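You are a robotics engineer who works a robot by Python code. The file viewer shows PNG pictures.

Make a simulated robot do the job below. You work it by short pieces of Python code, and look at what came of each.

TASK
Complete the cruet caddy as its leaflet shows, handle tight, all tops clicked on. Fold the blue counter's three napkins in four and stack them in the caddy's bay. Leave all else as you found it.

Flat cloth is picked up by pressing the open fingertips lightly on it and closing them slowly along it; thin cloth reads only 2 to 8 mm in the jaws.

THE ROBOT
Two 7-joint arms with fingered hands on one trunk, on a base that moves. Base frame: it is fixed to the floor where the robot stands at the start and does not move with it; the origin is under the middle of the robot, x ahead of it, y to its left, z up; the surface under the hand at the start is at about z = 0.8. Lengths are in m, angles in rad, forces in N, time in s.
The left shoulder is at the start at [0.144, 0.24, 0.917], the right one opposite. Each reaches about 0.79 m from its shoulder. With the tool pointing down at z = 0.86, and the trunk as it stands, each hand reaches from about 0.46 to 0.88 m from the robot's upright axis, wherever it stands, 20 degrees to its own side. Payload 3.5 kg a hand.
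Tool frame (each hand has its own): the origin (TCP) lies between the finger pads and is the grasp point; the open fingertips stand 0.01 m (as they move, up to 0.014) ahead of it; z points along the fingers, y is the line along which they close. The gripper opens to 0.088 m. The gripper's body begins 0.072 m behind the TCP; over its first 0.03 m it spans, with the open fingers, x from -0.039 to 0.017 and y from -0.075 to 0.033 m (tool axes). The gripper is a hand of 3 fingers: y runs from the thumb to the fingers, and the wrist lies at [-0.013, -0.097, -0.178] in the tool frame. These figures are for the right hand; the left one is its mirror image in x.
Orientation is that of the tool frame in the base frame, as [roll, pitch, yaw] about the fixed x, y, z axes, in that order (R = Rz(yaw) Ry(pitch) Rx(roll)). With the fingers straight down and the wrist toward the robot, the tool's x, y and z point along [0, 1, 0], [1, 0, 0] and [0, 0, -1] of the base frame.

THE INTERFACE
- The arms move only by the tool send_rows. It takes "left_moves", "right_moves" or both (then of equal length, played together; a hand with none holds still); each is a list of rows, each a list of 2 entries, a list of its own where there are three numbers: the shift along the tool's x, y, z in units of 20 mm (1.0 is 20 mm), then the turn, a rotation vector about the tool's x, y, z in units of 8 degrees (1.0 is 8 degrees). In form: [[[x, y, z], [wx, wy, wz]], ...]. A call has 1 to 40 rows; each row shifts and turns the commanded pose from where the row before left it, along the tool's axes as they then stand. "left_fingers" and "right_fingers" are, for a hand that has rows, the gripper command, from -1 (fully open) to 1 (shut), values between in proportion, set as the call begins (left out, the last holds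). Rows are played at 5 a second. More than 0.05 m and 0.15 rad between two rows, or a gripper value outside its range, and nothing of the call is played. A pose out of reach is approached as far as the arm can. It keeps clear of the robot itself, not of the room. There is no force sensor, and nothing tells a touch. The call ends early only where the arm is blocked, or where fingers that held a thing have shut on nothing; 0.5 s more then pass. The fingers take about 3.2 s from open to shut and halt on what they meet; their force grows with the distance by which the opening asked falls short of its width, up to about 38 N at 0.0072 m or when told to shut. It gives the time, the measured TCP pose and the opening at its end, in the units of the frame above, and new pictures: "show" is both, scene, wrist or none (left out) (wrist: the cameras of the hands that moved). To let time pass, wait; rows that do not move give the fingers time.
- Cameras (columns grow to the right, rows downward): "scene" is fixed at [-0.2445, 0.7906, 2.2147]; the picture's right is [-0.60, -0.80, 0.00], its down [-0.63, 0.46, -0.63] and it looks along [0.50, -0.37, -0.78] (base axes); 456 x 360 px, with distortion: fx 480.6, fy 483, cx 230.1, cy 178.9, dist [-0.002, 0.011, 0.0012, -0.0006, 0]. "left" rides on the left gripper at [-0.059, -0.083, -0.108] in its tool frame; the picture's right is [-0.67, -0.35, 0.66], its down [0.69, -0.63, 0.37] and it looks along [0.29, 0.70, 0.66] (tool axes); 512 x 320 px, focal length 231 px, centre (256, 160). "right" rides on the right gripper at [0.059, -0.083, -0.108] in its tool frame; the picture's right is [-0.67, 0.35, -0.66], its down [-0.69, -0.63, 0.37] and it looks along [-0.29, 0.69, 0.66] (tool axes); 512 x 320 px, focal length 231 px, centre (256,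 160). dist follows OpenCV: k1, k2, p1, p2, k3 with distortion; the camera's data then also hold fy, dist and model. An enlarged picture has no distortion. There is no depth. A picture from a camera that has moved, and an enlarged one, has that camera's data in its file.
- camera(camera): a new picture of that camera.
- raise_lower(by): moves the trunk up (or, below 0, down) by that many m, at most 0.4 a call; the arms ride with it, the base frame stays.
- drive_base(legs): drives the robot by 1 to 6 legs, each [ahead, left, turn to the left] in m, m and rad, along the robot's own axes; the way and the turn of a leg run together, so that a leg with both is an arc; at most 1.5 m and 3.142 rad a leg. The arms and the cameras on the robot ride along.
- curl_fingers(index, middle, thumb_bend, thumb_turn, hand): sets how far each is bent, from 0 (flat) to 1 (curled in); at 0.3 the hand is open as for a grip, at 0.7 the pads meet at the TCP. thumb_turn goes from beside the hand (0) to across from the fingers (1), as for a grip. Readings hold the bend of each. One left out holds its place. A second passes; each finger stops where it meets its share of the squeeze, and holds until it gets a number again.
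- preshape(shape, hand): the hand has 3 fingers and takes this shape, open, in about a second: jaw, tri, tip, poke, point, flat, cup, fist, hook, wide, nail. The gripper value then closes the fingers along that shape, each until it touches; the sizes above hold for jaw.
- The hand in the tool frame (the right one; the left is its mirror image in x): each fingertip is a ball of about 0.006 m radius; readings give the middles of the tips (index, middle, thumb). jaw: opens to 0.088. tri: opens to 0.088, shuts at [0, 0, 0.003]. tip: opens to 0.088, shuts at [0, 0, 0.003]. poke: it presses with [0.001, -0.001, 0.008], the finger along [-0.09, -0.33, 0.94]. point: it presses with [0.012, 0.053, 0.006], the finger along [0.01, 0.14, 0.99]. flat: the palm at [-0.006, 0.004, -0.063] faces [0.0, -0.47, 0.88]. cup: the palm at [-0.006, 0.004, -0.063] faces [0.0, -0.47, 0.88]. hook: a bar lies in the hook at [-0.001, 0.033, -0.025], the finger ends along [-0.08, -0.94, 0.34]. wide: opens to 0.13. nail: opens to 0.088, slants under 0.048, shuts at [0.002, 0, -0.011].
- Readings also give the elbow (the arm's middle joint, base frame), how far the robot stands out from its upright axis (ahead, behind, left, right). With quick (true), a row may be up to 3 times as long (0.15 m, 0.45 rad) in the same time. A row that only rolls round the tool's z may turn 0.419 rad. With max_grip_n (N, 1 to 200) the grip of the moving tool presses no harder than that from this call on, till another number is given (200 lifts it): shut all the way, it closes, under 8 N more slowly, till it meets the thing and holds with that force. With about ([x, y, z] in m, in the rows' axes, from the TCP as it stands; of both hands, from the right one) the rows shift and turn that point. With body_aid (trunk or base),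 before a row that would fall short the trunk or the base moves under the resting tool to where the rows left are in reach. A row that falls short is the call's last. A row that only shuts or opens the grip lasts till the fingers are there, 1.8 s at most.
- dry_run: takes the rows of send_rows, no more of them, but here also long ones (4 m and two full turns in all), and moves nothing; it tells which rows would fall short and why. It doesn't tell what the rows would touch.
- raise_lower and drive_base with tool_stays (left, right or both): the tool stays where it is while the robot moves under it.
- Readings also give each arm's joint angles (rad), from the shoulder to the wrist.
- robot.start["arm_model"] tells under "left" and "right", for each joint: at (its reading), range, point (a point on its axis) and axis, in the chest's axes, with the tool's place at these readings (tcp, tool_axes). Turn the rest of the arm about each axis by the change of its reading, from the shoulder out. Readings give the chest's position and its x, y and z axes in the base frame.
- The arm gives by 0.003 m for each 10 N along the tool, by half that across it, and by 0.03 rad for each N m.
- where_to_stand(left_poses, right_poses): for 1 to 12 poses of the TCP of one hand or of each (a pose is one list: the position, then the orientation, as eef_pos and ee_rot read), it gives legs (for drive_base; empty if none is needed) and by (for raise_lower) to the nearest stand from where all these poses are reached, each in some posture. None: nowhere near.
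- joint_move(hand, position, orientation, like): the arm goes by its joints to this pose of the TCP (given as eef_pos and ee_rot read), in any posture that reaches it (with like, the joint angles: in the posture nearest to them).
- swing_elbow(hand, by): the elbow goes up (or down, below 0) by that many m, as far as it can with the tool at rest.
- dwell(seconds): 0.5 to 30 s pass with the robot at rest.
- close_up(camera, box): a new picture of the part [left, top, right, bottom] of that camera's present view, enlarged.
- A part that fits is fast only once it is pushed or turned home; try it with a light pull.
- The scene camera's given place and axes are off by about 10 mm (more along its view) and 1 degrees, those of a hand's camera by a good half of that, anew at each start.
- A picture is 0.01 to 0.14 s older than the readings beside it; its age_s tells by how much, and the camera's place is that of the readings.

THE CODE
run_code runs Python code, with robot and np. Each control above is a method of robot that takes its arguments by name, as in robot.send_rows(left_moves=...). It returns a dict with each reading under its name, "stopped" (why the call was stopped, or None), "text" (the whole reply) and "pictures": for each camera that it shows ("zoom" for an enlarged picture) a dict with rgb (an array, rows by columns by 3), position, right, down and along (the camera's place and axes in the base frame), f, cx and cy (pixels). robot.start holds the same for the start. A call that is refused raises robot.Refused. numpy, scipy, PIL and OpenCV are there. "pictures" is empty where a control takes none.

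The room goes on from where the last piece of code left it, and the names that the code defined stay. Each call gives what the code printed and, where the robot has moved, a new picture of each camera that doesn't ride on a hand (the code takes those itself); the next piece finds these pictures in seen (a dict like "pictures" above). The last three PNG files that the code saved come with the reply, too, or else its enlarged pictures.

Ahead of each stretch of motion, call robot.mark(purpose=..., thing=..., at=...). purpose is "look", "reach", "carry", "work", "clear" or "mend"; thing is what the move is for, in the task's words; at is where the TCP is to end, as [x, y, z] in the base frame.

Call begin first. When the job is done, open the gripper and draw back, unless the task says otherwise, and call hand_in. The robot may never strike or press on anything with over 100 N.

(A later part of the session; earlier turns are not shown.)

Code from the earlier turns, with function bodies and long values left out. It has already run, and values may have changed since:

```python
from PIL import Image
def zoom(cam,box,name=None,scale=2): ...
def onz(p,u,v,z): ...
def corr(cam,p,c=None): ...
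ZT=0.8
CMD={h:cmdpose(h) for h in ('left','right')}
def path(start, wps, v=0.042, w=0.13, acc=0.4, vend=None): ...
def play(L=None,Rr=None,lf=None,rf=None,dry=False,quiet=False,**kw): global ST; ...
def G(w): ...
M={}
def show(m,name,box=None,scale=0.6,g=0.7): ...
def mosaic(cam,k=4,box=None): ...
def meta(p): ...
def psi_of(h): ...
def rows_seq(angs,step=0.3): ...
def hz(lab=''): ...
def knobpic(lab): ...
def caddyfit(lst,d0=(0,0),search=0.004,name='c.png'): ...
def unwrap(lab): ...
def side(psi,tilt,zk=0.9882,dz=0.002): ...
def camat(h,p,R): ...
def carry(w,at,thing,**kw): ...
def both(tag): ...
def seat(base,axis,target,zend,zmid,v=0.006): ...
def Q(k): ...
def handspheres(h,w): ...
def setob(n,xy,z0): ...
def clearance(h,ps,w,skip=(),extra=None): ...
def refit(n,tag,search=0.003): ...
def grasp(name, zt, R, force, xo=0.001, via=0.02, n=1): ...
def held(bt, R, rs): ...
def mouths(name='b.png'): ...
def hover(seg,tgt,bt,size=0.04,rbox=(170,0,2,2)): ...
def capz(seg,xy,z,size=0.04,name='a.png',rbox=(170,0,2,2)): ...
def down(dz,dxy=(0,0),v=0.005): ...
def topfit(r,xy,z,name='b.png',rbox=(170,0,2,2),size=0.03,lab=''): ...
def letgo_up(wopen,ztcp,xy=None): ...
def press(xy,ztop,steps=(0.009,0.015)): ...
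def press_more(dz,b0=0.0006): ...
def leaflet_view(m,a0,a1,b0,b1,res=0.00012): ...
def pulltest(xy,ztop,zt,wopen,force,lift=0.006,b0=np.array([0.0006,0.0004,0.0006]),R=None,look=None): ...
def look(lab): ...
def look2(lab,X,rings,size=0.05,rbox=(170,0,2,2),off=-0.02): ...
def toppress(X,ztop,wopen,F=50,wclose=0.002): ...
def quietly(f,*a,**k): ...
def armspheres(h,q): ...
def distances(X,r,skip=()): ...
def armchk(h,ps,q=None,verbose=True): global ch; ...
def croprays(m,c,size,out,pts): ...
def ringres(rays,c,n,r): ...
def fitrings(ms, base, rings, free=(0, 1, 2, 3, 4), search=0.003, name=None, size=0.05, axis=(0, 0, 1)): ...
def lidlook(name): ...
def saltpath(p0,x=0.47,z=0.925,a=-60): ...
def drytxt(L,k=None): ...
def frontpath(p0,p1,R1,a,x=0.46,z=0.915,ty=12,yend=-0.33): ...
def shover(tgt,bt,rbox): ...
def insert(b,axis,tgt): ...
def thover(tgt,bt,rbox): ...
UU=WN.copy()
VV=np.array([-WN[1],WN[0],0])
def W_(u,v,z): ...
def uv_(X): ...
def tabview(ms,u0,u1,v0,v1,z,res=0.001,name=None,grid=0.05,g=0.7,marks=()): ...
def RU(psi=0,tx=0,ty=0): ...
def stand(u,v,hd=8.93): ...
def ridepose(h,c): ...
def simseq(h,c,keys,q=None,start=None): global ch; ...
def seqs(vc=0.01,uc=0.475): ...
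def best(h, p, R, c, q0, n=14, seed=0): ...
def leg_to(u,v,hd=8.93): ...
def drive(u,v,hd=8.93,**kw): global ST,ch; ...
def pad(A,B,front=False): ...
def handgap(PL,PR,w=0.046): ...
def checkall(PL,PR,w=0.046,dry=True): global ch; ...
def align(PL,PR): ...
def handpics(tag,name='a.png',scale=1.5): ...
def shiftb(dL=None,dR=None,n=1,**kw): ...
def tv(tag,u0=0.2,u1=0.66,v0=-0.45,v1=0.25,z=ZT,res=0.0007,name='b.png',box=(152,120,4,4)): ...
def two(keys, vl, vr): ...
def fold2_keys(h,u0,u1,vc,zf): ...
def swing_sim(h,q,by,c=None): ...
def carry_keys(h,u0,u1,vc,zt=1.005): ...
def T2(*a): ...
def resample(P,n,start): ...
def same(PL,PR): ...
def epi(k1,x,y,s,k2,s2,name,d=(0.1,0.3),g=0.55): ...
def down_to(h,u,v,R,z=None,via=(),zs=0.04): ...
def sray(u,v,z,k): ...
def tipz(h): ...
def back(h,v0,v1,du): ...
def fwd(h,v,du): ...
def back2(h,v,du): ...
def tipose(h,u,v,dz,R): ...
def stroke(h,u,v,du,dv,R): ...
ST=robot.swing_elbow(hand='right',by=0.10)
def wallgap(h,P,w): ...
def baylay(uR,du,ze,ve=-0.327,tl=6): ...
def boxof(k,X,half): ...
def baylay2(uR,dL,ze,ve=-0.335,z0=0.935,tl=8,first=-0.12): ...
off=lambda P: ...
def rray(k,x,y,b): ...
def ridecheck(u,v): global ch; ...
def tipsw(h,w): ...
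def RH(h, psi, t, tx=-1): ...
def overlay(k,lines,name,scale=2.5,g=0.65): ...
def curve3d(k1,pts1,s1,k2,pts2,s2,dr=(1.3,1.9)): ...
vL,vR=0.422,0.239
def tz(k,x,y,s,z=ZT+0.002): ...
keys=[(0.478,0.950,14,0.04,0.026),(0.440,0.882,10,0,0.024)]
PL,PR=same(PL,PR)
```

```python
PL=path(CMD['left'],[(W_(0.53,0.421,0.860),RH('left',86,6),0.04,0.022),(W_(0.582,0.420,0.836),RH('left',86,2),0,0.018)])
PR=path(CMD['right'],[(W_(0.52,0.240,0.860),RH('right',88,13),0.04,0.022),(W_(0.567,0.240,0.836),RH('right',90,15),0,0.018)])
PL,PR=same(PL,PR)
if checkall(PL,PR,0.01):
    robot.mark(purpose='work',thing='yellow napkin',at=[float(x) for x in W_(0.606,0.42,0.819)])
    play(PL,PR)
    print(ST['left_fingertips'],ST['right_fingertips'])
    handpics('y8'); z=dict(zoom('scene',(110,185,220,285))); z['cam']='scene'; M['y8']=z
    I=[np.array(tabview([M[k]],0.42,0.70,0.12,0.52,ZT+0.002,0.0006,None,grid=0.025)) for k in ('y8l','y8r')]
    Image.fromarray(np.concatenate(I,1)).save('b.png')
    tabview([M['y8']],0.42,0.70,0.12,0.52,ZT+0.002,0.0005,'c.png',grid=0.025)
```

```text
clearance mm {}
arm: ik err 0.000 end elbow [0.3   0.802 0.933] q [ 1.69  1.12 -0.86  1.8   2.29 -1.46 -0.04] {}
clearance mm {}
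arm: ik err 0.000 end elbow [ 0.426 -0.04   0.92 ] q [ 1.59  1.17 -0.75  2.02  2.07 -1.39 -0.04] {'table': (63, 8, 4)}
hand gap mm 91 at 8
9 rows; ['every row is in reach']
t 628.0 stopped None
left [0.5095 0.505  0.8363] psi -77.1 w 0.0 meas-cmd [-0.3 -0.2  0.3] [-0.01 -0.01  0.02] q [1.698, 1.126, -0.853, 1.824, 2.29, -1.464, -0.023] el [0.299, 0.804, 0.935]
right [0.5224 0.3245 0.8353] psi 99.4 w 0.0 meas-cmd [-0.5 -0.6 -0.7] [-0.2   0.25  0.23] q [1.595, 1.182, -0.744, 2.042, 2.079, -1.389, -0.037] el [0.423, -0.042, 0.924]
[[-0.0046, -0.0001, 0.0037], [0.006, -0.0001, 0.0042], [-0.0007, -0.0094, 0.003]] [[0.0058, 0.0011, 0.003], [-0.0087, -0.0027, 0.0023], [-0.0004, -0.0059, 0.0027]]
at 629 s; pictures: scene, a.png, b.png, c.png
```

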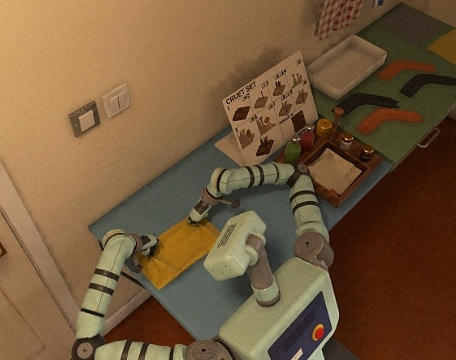

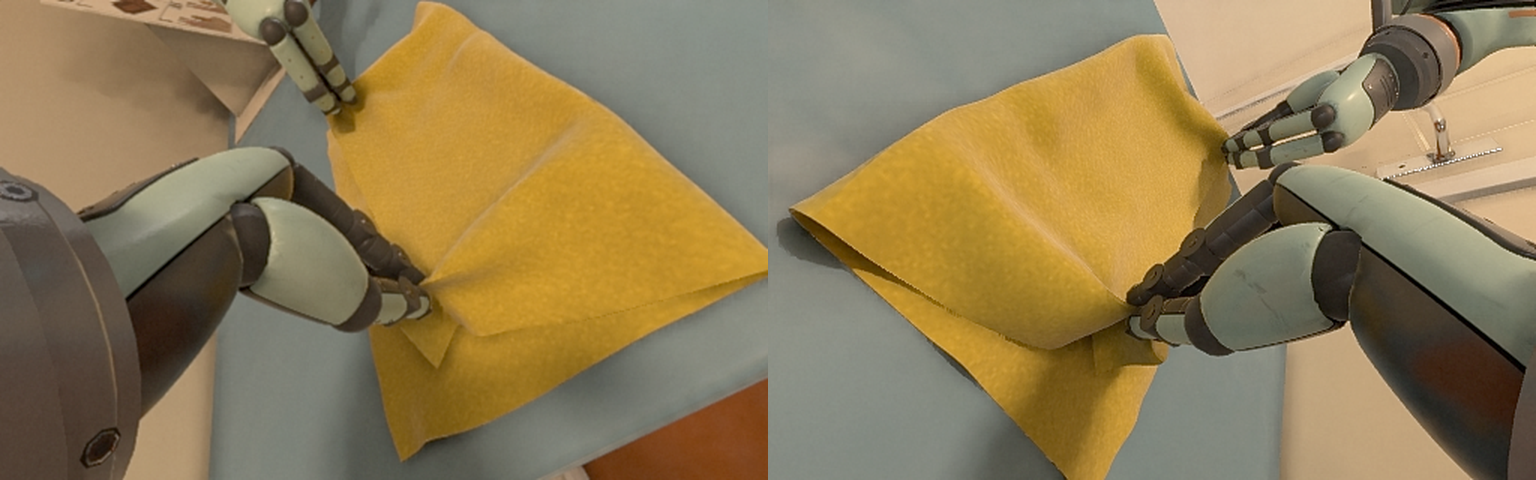

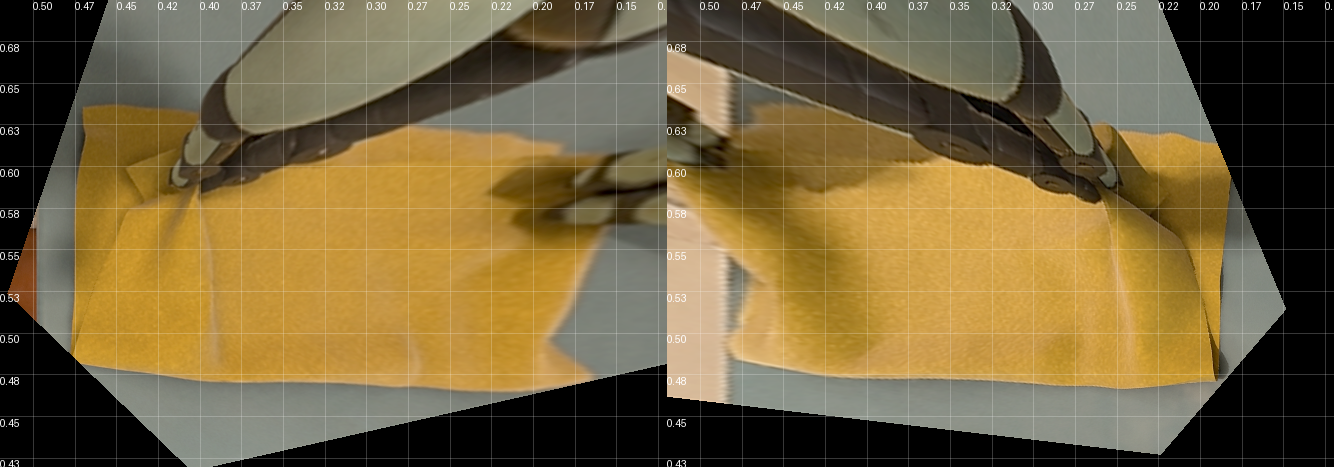

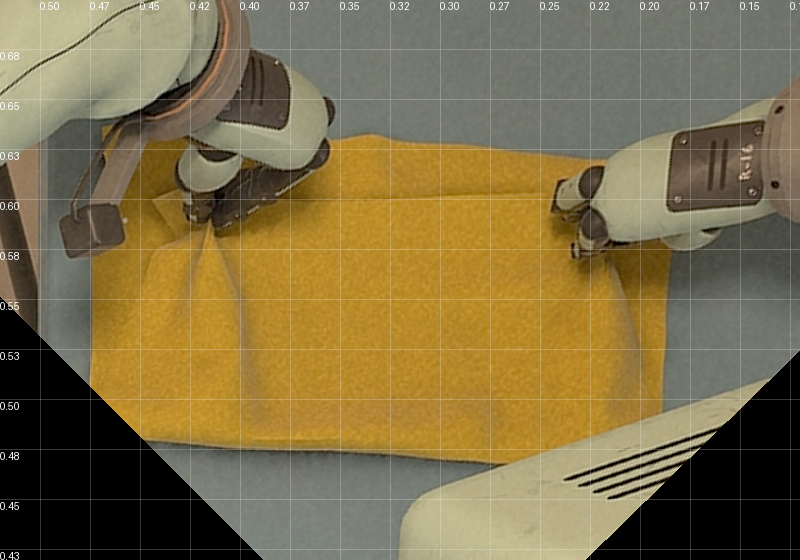

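```python
PL=path(CMD['left'],[(W_(0.613,0.420,0.8195),RH('left',86,0),0,0.012)])
PR=path(CMD['right'],[(W_(0.592,0.239,0.8195),RH('right',88,15),0,0.012)])
PL,PR=same(PL,PR)
play(PL,PR)
print(ST['left_fingertips'],ST['right_fingertips'],tipz('left'),tipz('right'))
def look3(tag,box=(110,185,220,285),r=(0.42,0.70,0.12,0.52)):
    handpics(tag); z=dict(zoom('scene',box)); z['cam']='scene'; M[tag]=z
    I=[np.array(tabview([M[k]],*r,ZT+0.002,0.0006,None,grid=0.025)) for k in (tag+'l',tag+'r')]
    Image.fromarray(np.concatenate(I,1)).save('b.png')
    tabview([M[tag]],*r,ZT+0.002,0.0005,'c.png',grid=0.025)
look3('y9')
```

```text
t 633.0 stopped None
left [0.5398 0.5098 0.82  ] psi -77.2 w 0.0 meas-cmd [-0.6 -0.3  0.5] [-0.09 -0.14 -0.15] q [1.691, 1.051, -0.871, 1.665, 2.309, -1.503, -0.106] el [0.313, 0.789, 0.924]
right [0.5471 0.3279 0.8195] psi 97.2 w 0.0 meas-cmd [-0.6 -0.1  0. ] [-0.16 -0.03 -0.01] q [1.574, 1.141, -0.763, 1.969, 2.018, -1.375, -0.066] el [0.427, -0.034, 0.913]
[[-0.0046, -0.0001, 0.0037], [0.006, -0.0001, 0.0042], [-0.0007, -0.0094, 0.003]] [[0.0059, 0.0005, 0.0024], [-0.0087, -0.0027, 0.0023], [-0.0021, -0.0067, 0.003]] [0.0087 0.0083 0.0093] [0.0081 0.0119 0.0095]
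at 634 s; pictures: scene, a.png, b.png, c.png
```

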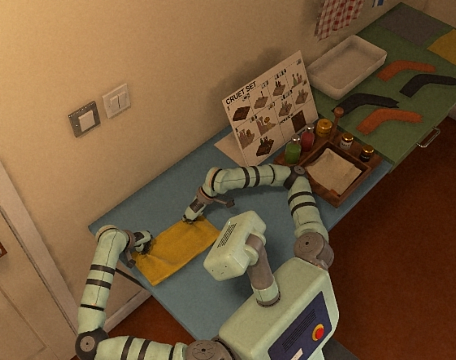

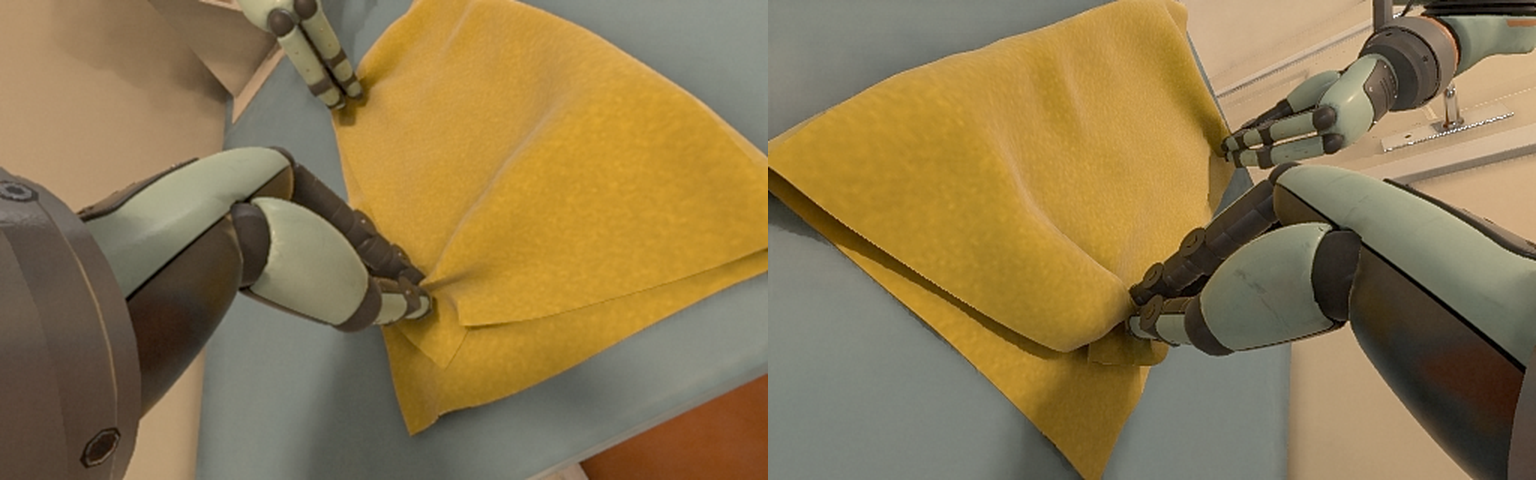

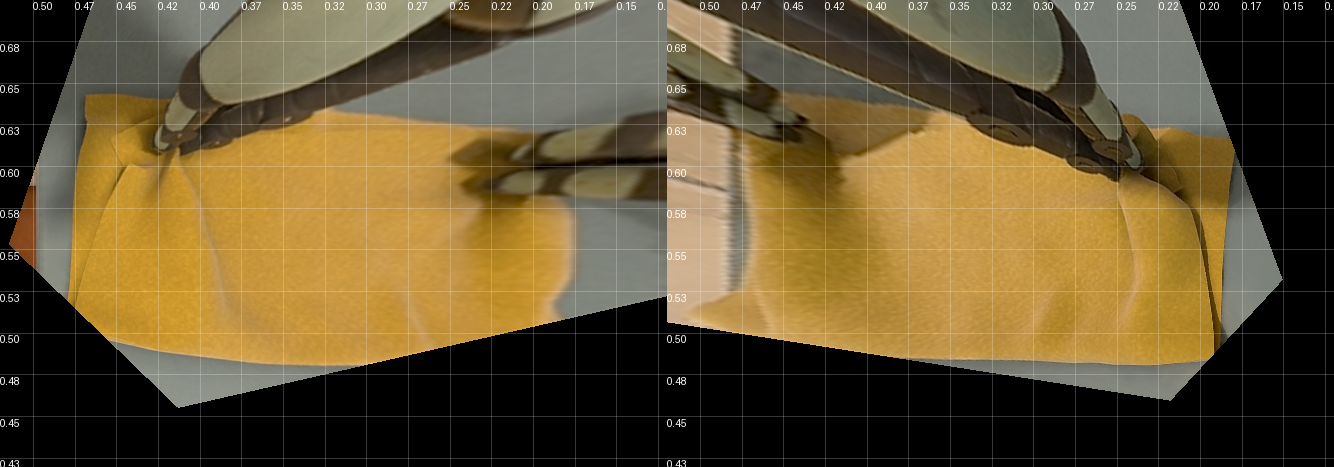

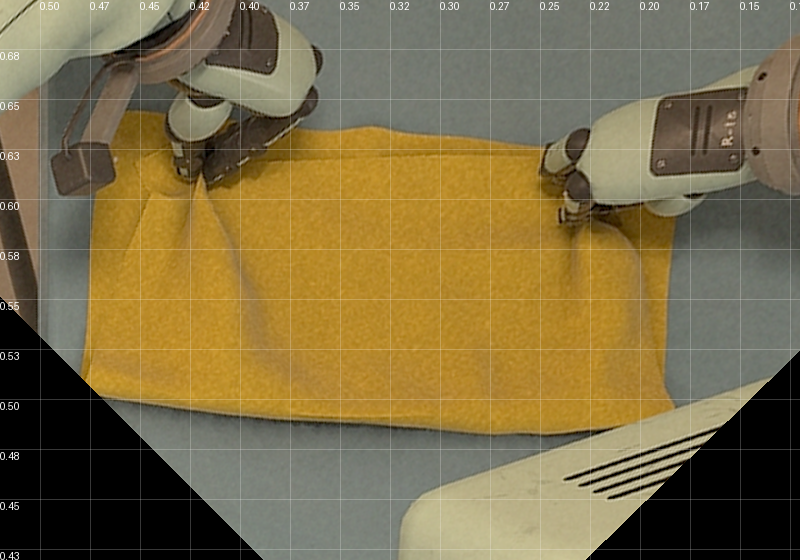

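```python
robot.mark(purpose='clear',thing='yellow napkin',at=[float(x) for x in W_(0.615,0.432,0.86)])
n=7
PL=[(CMD['left'][0]+(VV*0.012+UU*0.003)*min(1,(i+1)/5),CMD['left'][1]) for i in range(n)]
PR=[(CMD['right'][0]+(-VV*0.012)*min(1,(i+1)/5),CMD['right'][1]) for i in range(n)]
PL+=path(PL[-1],[(W_(0.618,0.436,0.865),RH('left',86,0),0,0.014)])
PR+=path(PR[-1],[(W_(0.588,0.222,0.865),RH('right',88,10),0,0.014)])
PL,PR=pad(PL,PR)
play(PL,PR,lf=G(0.03),rf=G(0.03))
look3('y10')
```

```text
t 636.4 stopped None
left [0.5427 0.5266 0.8647] psi -77.1 w 0.0308 meas-cmd [-0.1 -0.  -0.3] [-0.08 -0.19 -0.04] q [1.777, 1.086, -0.857, 1.604, 2.428, -1.607, -0.087] el [0.312, 0.791, 0.948]
right [0.5459 0.31   0.8649] psi 97.1 w 0.0306 meas-cmd [-0.5 -0.6 -0.1] [-0.16  0.01  0.01] q [1.681, 1.19, -0.754, 1.885, 2.258, -1.497, -0.052] el [0.426, -0.037, 0.942]
at 636 s; pictures: scene, a.png, b.png, c.png
```

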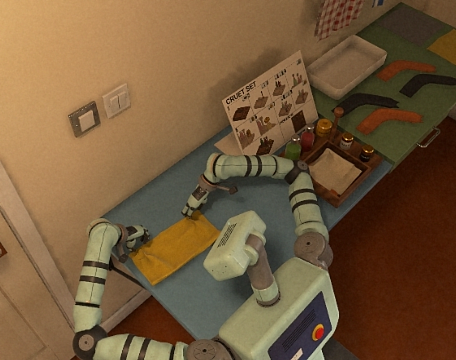

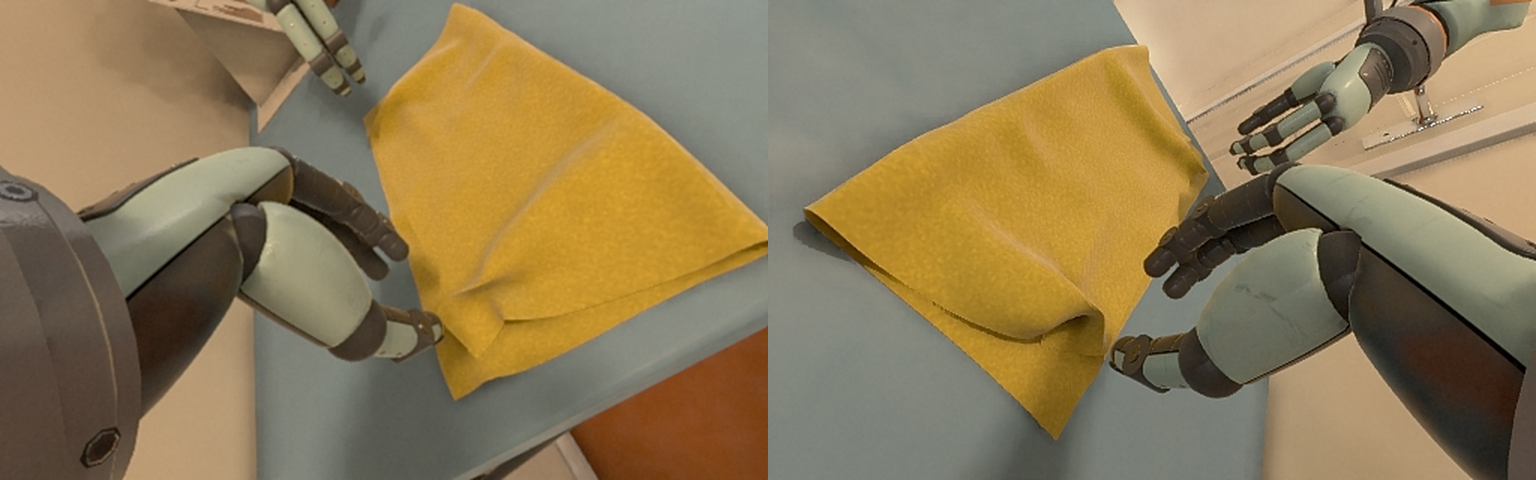

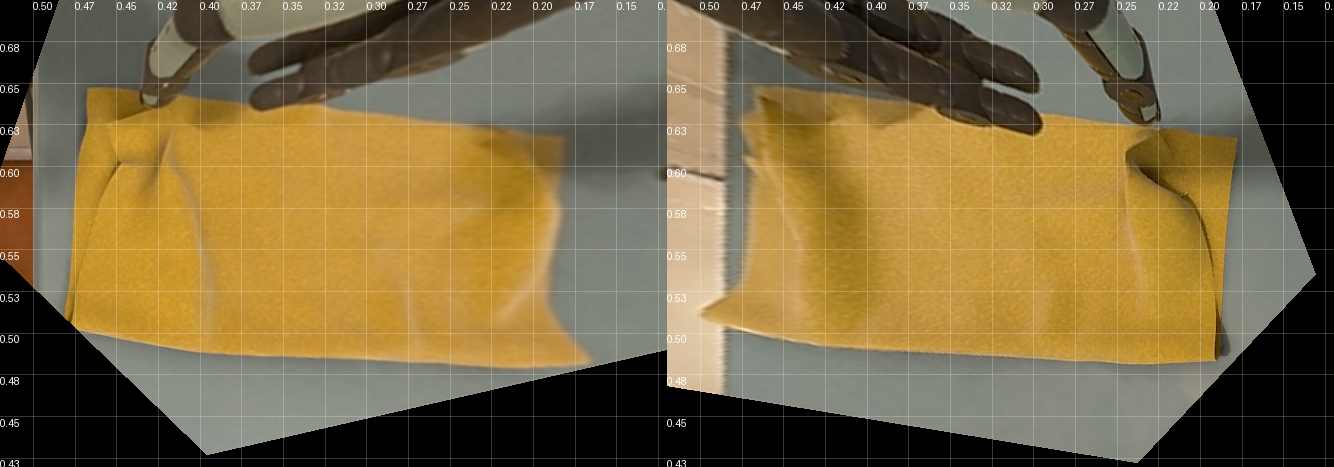

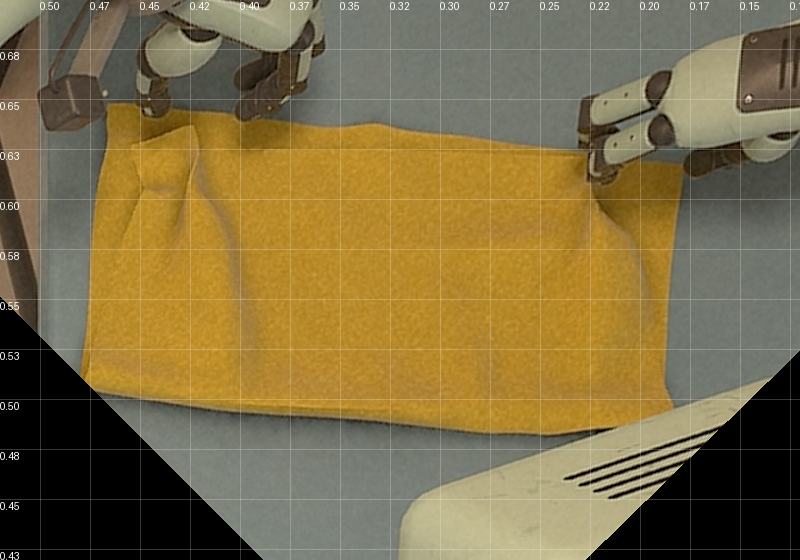

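```python
z=dict(zoom('right',(150,150,270,300),'a.png')); z['cam']='right'; M['y10rz']=z
z=dict(zoom('left',(260,150,400,280),'b.png')); z['cam']='left'; M['y10lz']=z
z=dict(zoom('scene',(180,200,222,240),'c.png')); z['cam']='scene'; M['y10z']=z
```

```text
at 636 s; pictures: a.png, b.png, c.png
```

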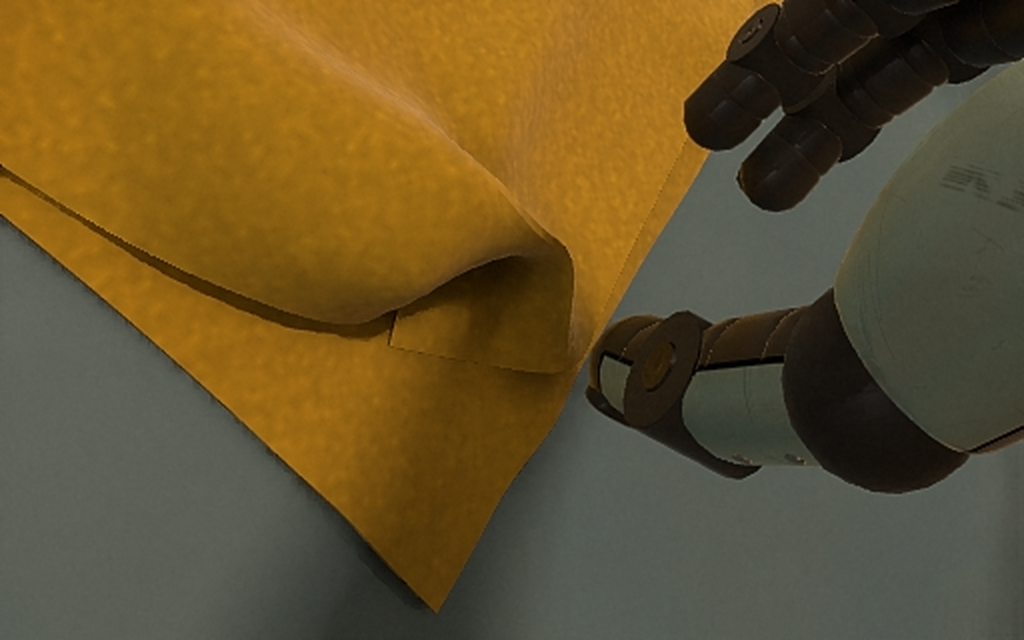

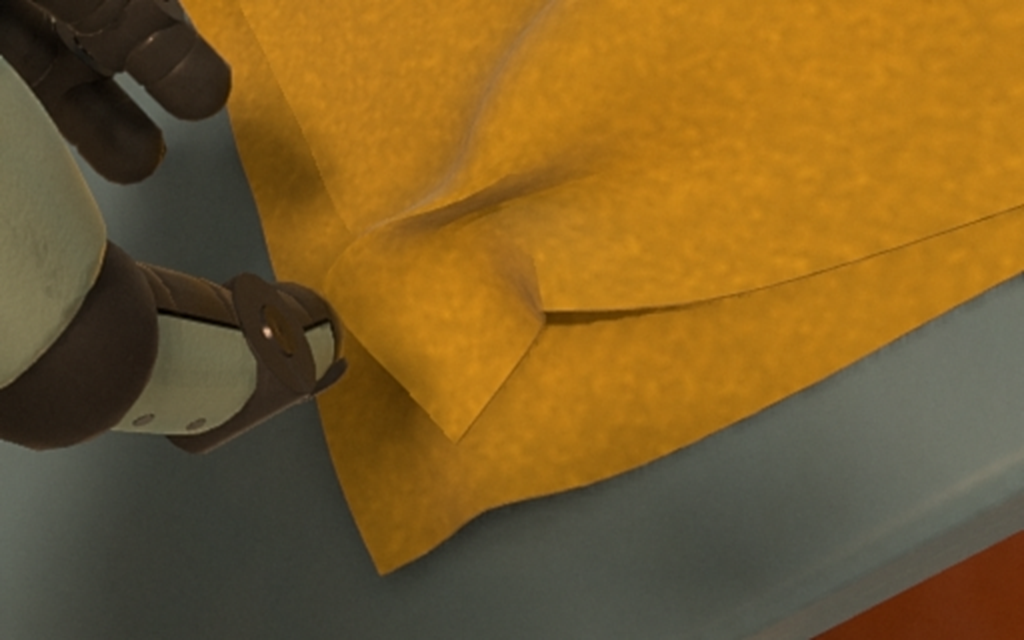

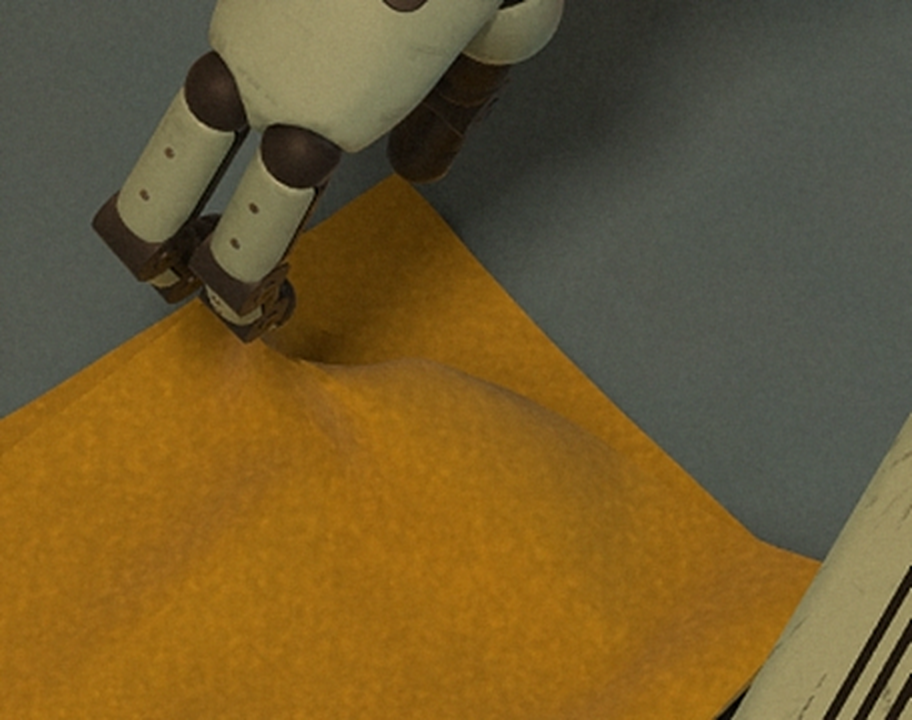

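```python
z=dict(zoom('left',(225,35,310,105),'a.png')); z['cam']='left'; M['y10lz2']=z
print('right corner flap')
for p in [(390,345),(565,372),(437,612),(700,140)]: tz('y10rz',*p,2,ZT+0.004)
print('left')
for p in [(458,441),(545,315),(330,270),(355,235),(383,574)]: tz('y10lz',*p,2,ZT+0.004)
epi('y10rz',515,256,2,'y10z',2,'b.png',d=(0.13,0.22))
epi('y10lz',458,441,2,'y10',2,'c.png',d=(0.13,0.22))
```

```text
right corner flap
y10rz [0.583 0.206 0.806]
y10rz [0.619 0.224 0.806]
y10rz [0.616 0.177 0.806]
y10rz [0.626 0.294 0.806]
left
y10lz [0.624 0.457 0.806]
y10lz [0.602 0.449 0.806]
y10lz [0.631 0.419 0.806]
y10lz [0.624 0.417 0.806]
y10lz [0.645 0.468 0.806]
at 636 s; pictures: a.png, b.png, c.png
```

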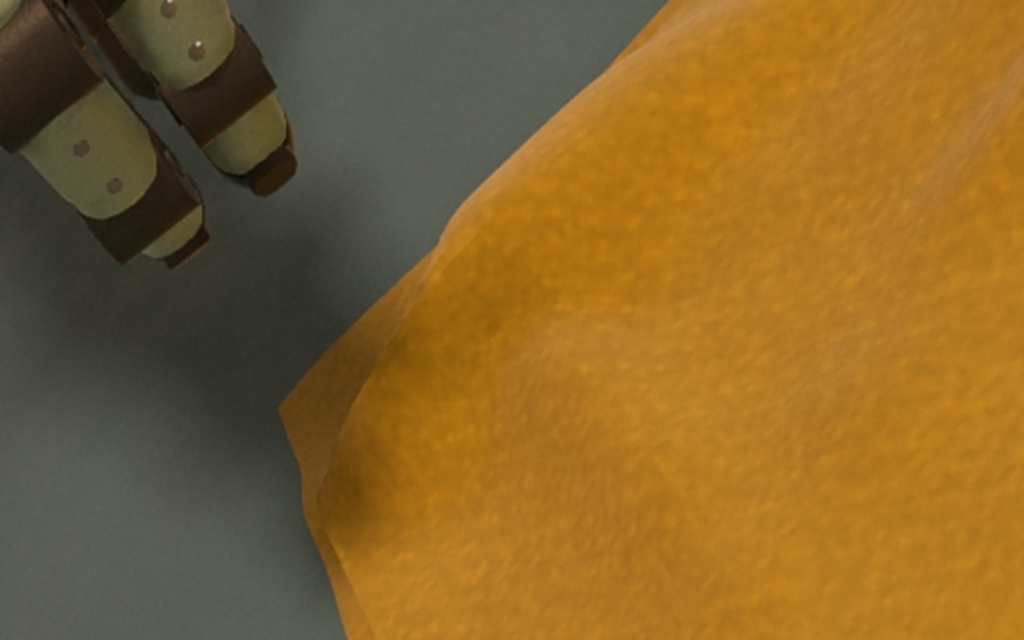

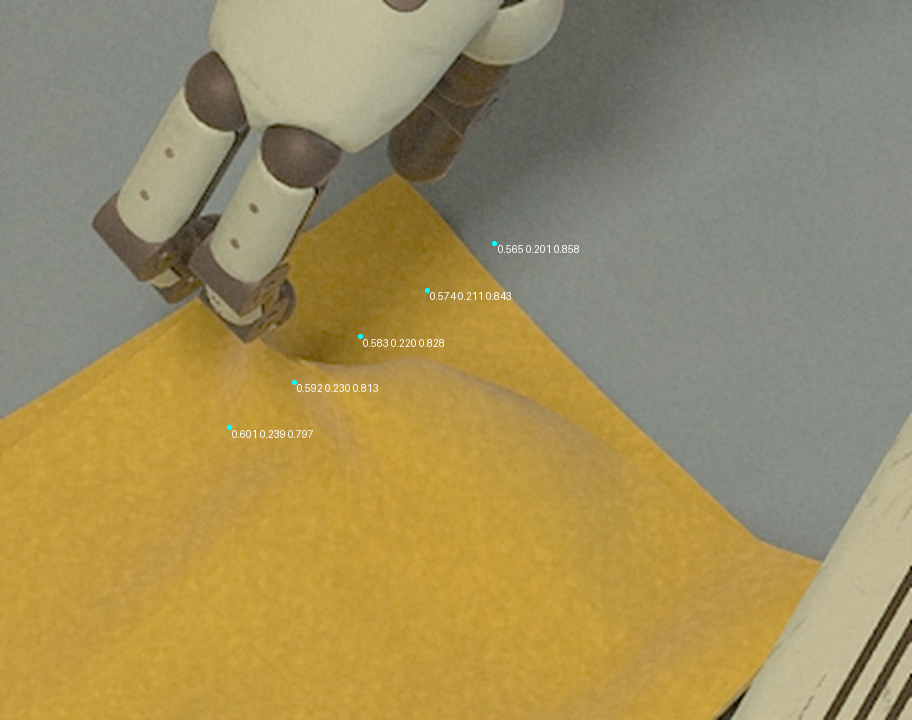

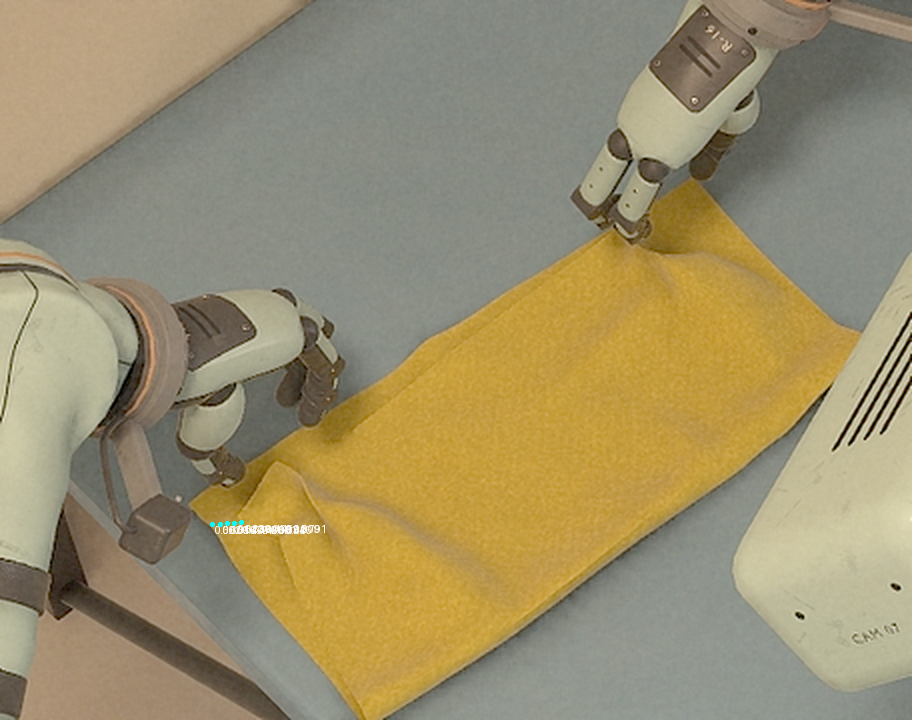

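```python
def thp(h,u,v,dz,R): return W_(u,v,ZT+0.006+dz)-R@np.array(ST[h+'_fingertips'])[2]
RL=RH('left',86,0,-11); RR=RH('right',88,4,-11)
def thpath(h,R,pts): return path(CMD[h],[(thp(h,u,v,dz,R),R,b,s) for u,v,dz,b,s in pts])
PL=thpath('left',RL,[(0.616,0.448,0.018,0.008,0.02),(0.616,0.448,0.0,0,0.007)])
PR=thpath('right',RR,[(0.603,0.213,0.018,0.008,0.02),(0.5985,0.2175,0.005,0.002,0.008),(0.5985,0.2175,0.0,0,0.005)])
PL,PR=align(PL,PR)
robot.mark(purpose='work',thing='yellow napkin',at=[float(x) for x in PR[-1][0]])
if checkall(PL,PR,0.03):
    play(PL,PR); print(tipz('left'),tipz('right'))
    z=dict(zoom('right',(170,150,300,300),'b.png')); z['cam']='right'; M['y11rz']=z
    z=dict(zoom('left',(240,160,380,290),'a.png')); z['cam']='left'; M['y11lz']=z
```

```text
clearance mm {}
arm: ik err 0.000 end elbow [0.298 0.802 0.895] q [ 1.54  1.07 -0.76  1.65  2.34 -1.39 -0.28] {'table': (38, 6, 4)}
clearance mm {}
arm: ik err 0.000 end elbow [ 0.427 -0.033  0.886] q [ 1.48  1.1  -0.7   1.79  2.25 -1.34 -0.25] {'table': (29, 6, 4)}
hand gap mm 103 at 6
7 rows; ['every row is in reach']
t 638.2 stopped None
left [0.5433 0.517  0.8151] psi -77.1 w 0.0308 meas-cmd [-0.1 -0.1  1.4] [ 0.05  0.13 -0.04] q [1.566, 1.089, -0.782, 1.667, 2.354, -1.37, -0.278] el [0.296, 0.805, 0.901]
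right [0.5528 0.3277 0.8148] psi 97.5 w 0.0308 meas-cmd [-1.3 -0.9  1.9] [-0.11  0.26 -0.14] q [1.484, 1.112, -0.693, 1.808, 2.26, -1.346, -0.234] el [0.424, -0.036, 0.8901]
[0.0087 0.0077 0.0015] [0.0079 0.0084 0.0012]
at 638 s; pictures: scene, b.png, a.png
```

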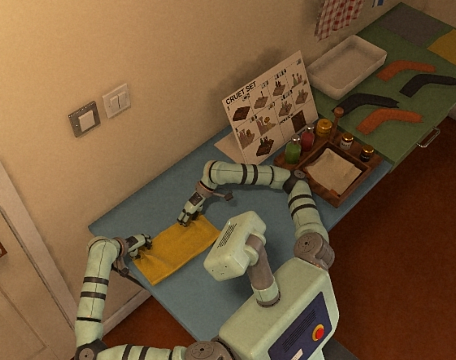

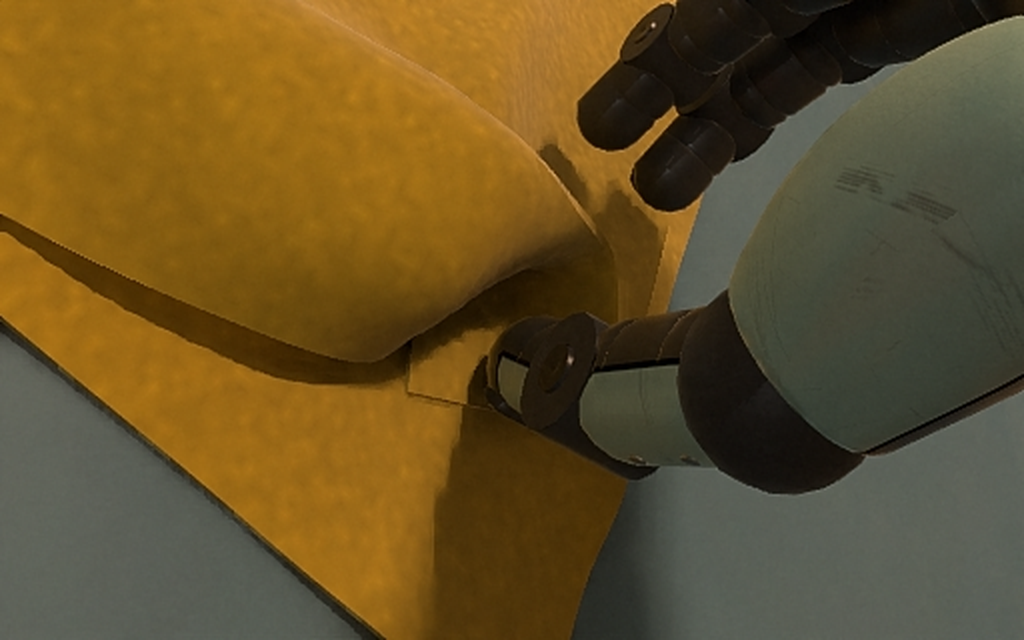

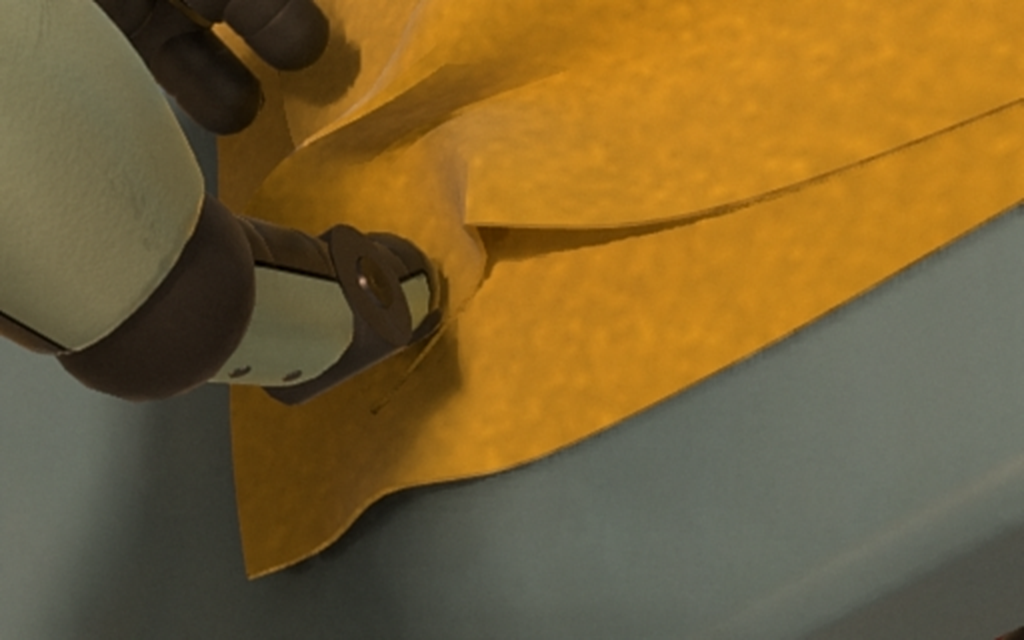

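```python
PL=thpath('left',RL,[(0.628,0.4635,0.0,0,0.005)])
PR=thpath('right',RR,[(0.609,0.2105,0.0,0.006,0.005),(0.6135,0.1965,0.0,0,0.005)])
PL,PR=same(PL,PR)
play(PL,PR); print(tipz('left'),tipz('right'))
look3('y12')
```

```text
t 639.9 stopped None
left [0.552  0.534  0.8154] psi -77.1 w 0.0297 meas-cmd [-0.9 -0.3  1.7] [ 0.05  0.13 -0.04] q [1.562, 1.093, -0.771, 1.606, 2.396, -1.414, -0.323] el [0.294, 0.806, 0.901]
right [0.5698 0.3101 0.8148] psi 97.5 w 0.0312 meas-cmd [-1.3 -0.8  1.2] [-0.11  0.26 -0.14] q [1.471, 1.126, -0.675, 1.74, 2.316, -1.389, -0.298] el [0.422, -0.04, 0.89]
[0.009  0.008  0.0008] [0.0079 0.0084 0.0014]
at 640 s; pictures: scene, a.png, b.png, c.png
```

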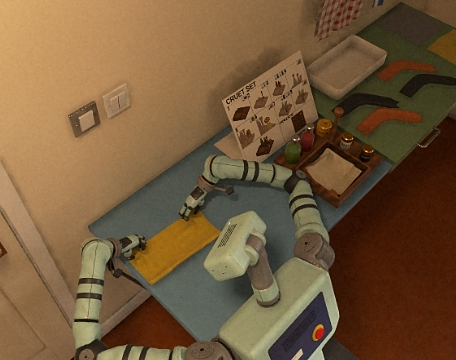

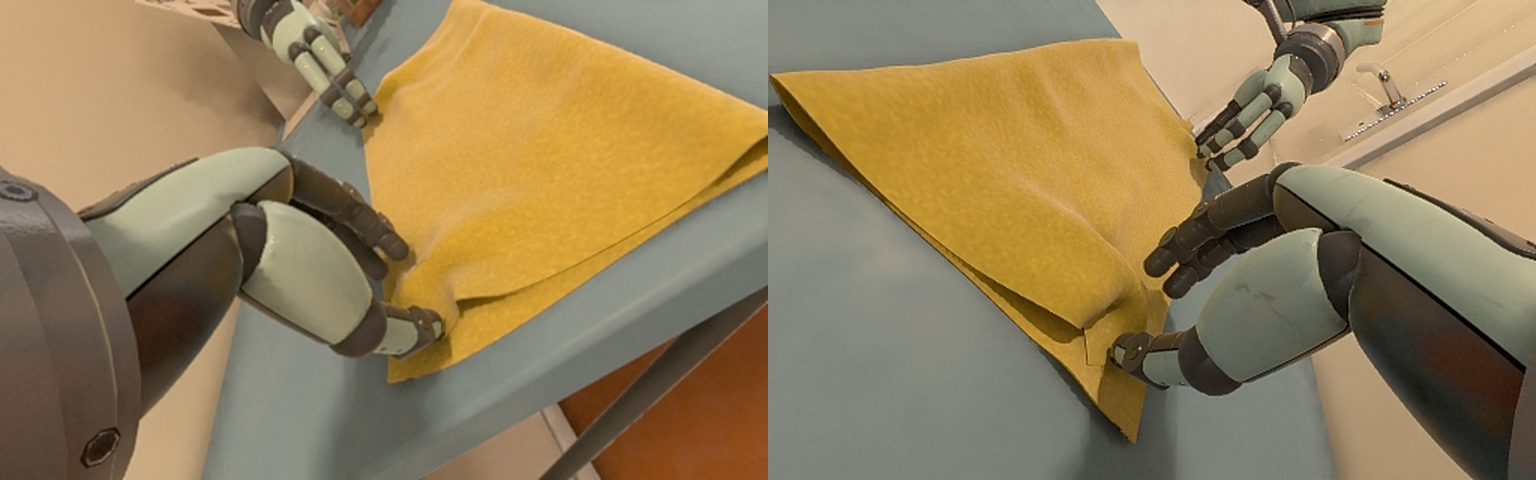

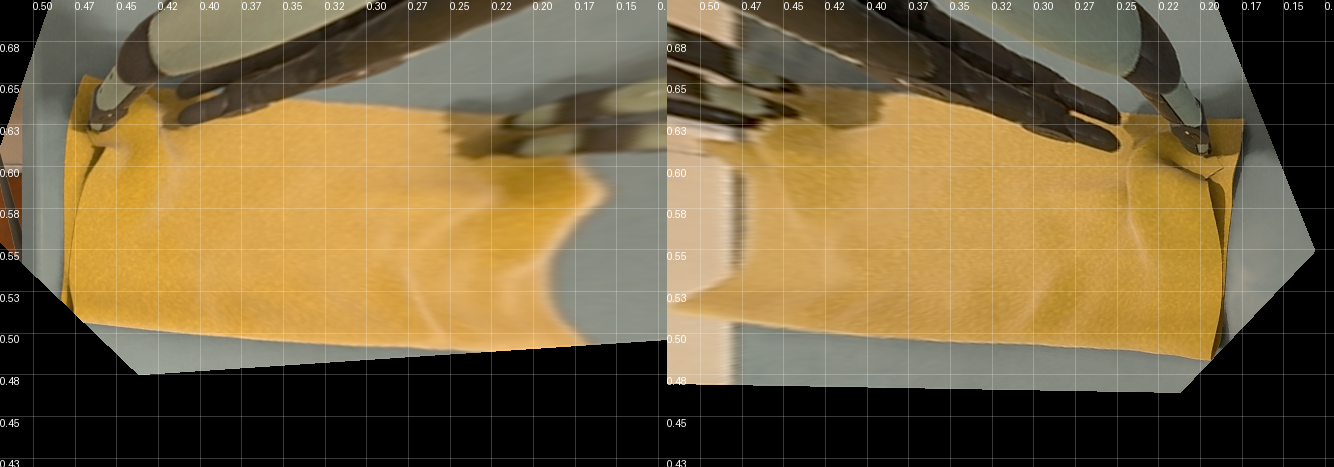

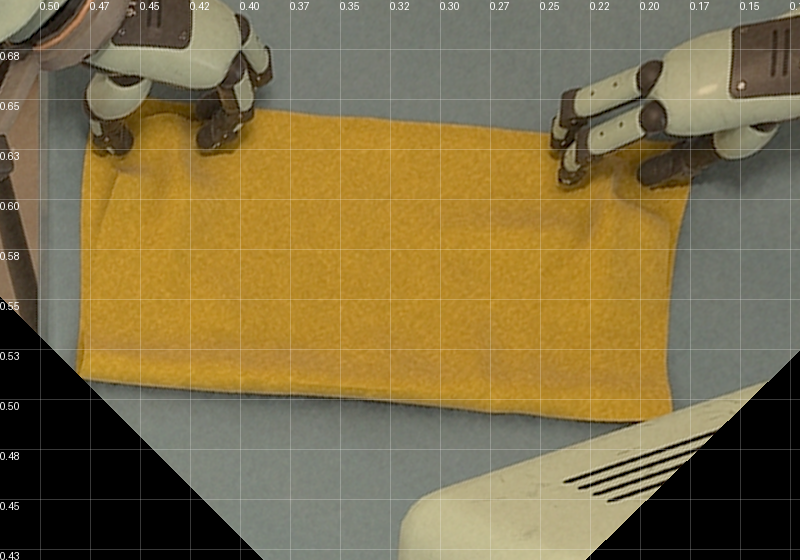

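```python
m=mosaic('scene',6,(280,120,2,2)) ; M['bay1']=m
show(m,'a.png',scale=1.0)
for k in ('B11l','B11r','B10l','B10r'): print(k,uv_(M[k]['position']).round(3))
ims=[np.array(Image.fromarray((255*(M[k]['rgb']/255.)**0.7).astype(np.uint8)).resize((768,480),Image.LANCZOS)) for k in ('B11l','B11r','B10l','B10r')]
Image.fromarray(np.concatenate([np.concatenate(ims[:2],1),np.concatenate(ims[2:],1)],0)).save('b.png')
ims=[np.array(Image.fromarray((255*(M[k]['rgb']/255.)**0.7).astype(np.uint8)).resize((768,480),Image.LANCZOS)) for k in ('B9l','B9r','B7l','B7r')]
Image.fromarray(np.concatenate([np.concatenate(ims[:2],1),np.concatenate(ims[2:],1)],0)).save('c.png')
```

```text
B11l [ 0.347 -0.163  1.053]
B11r [ 0.252 -0.367  1.054]
B10l [ 0.381 -0.24   0.949]
B10r [ 0.254 -0.405  0.972]
at 640 s; pictures: a.png, b.png, c.png
```

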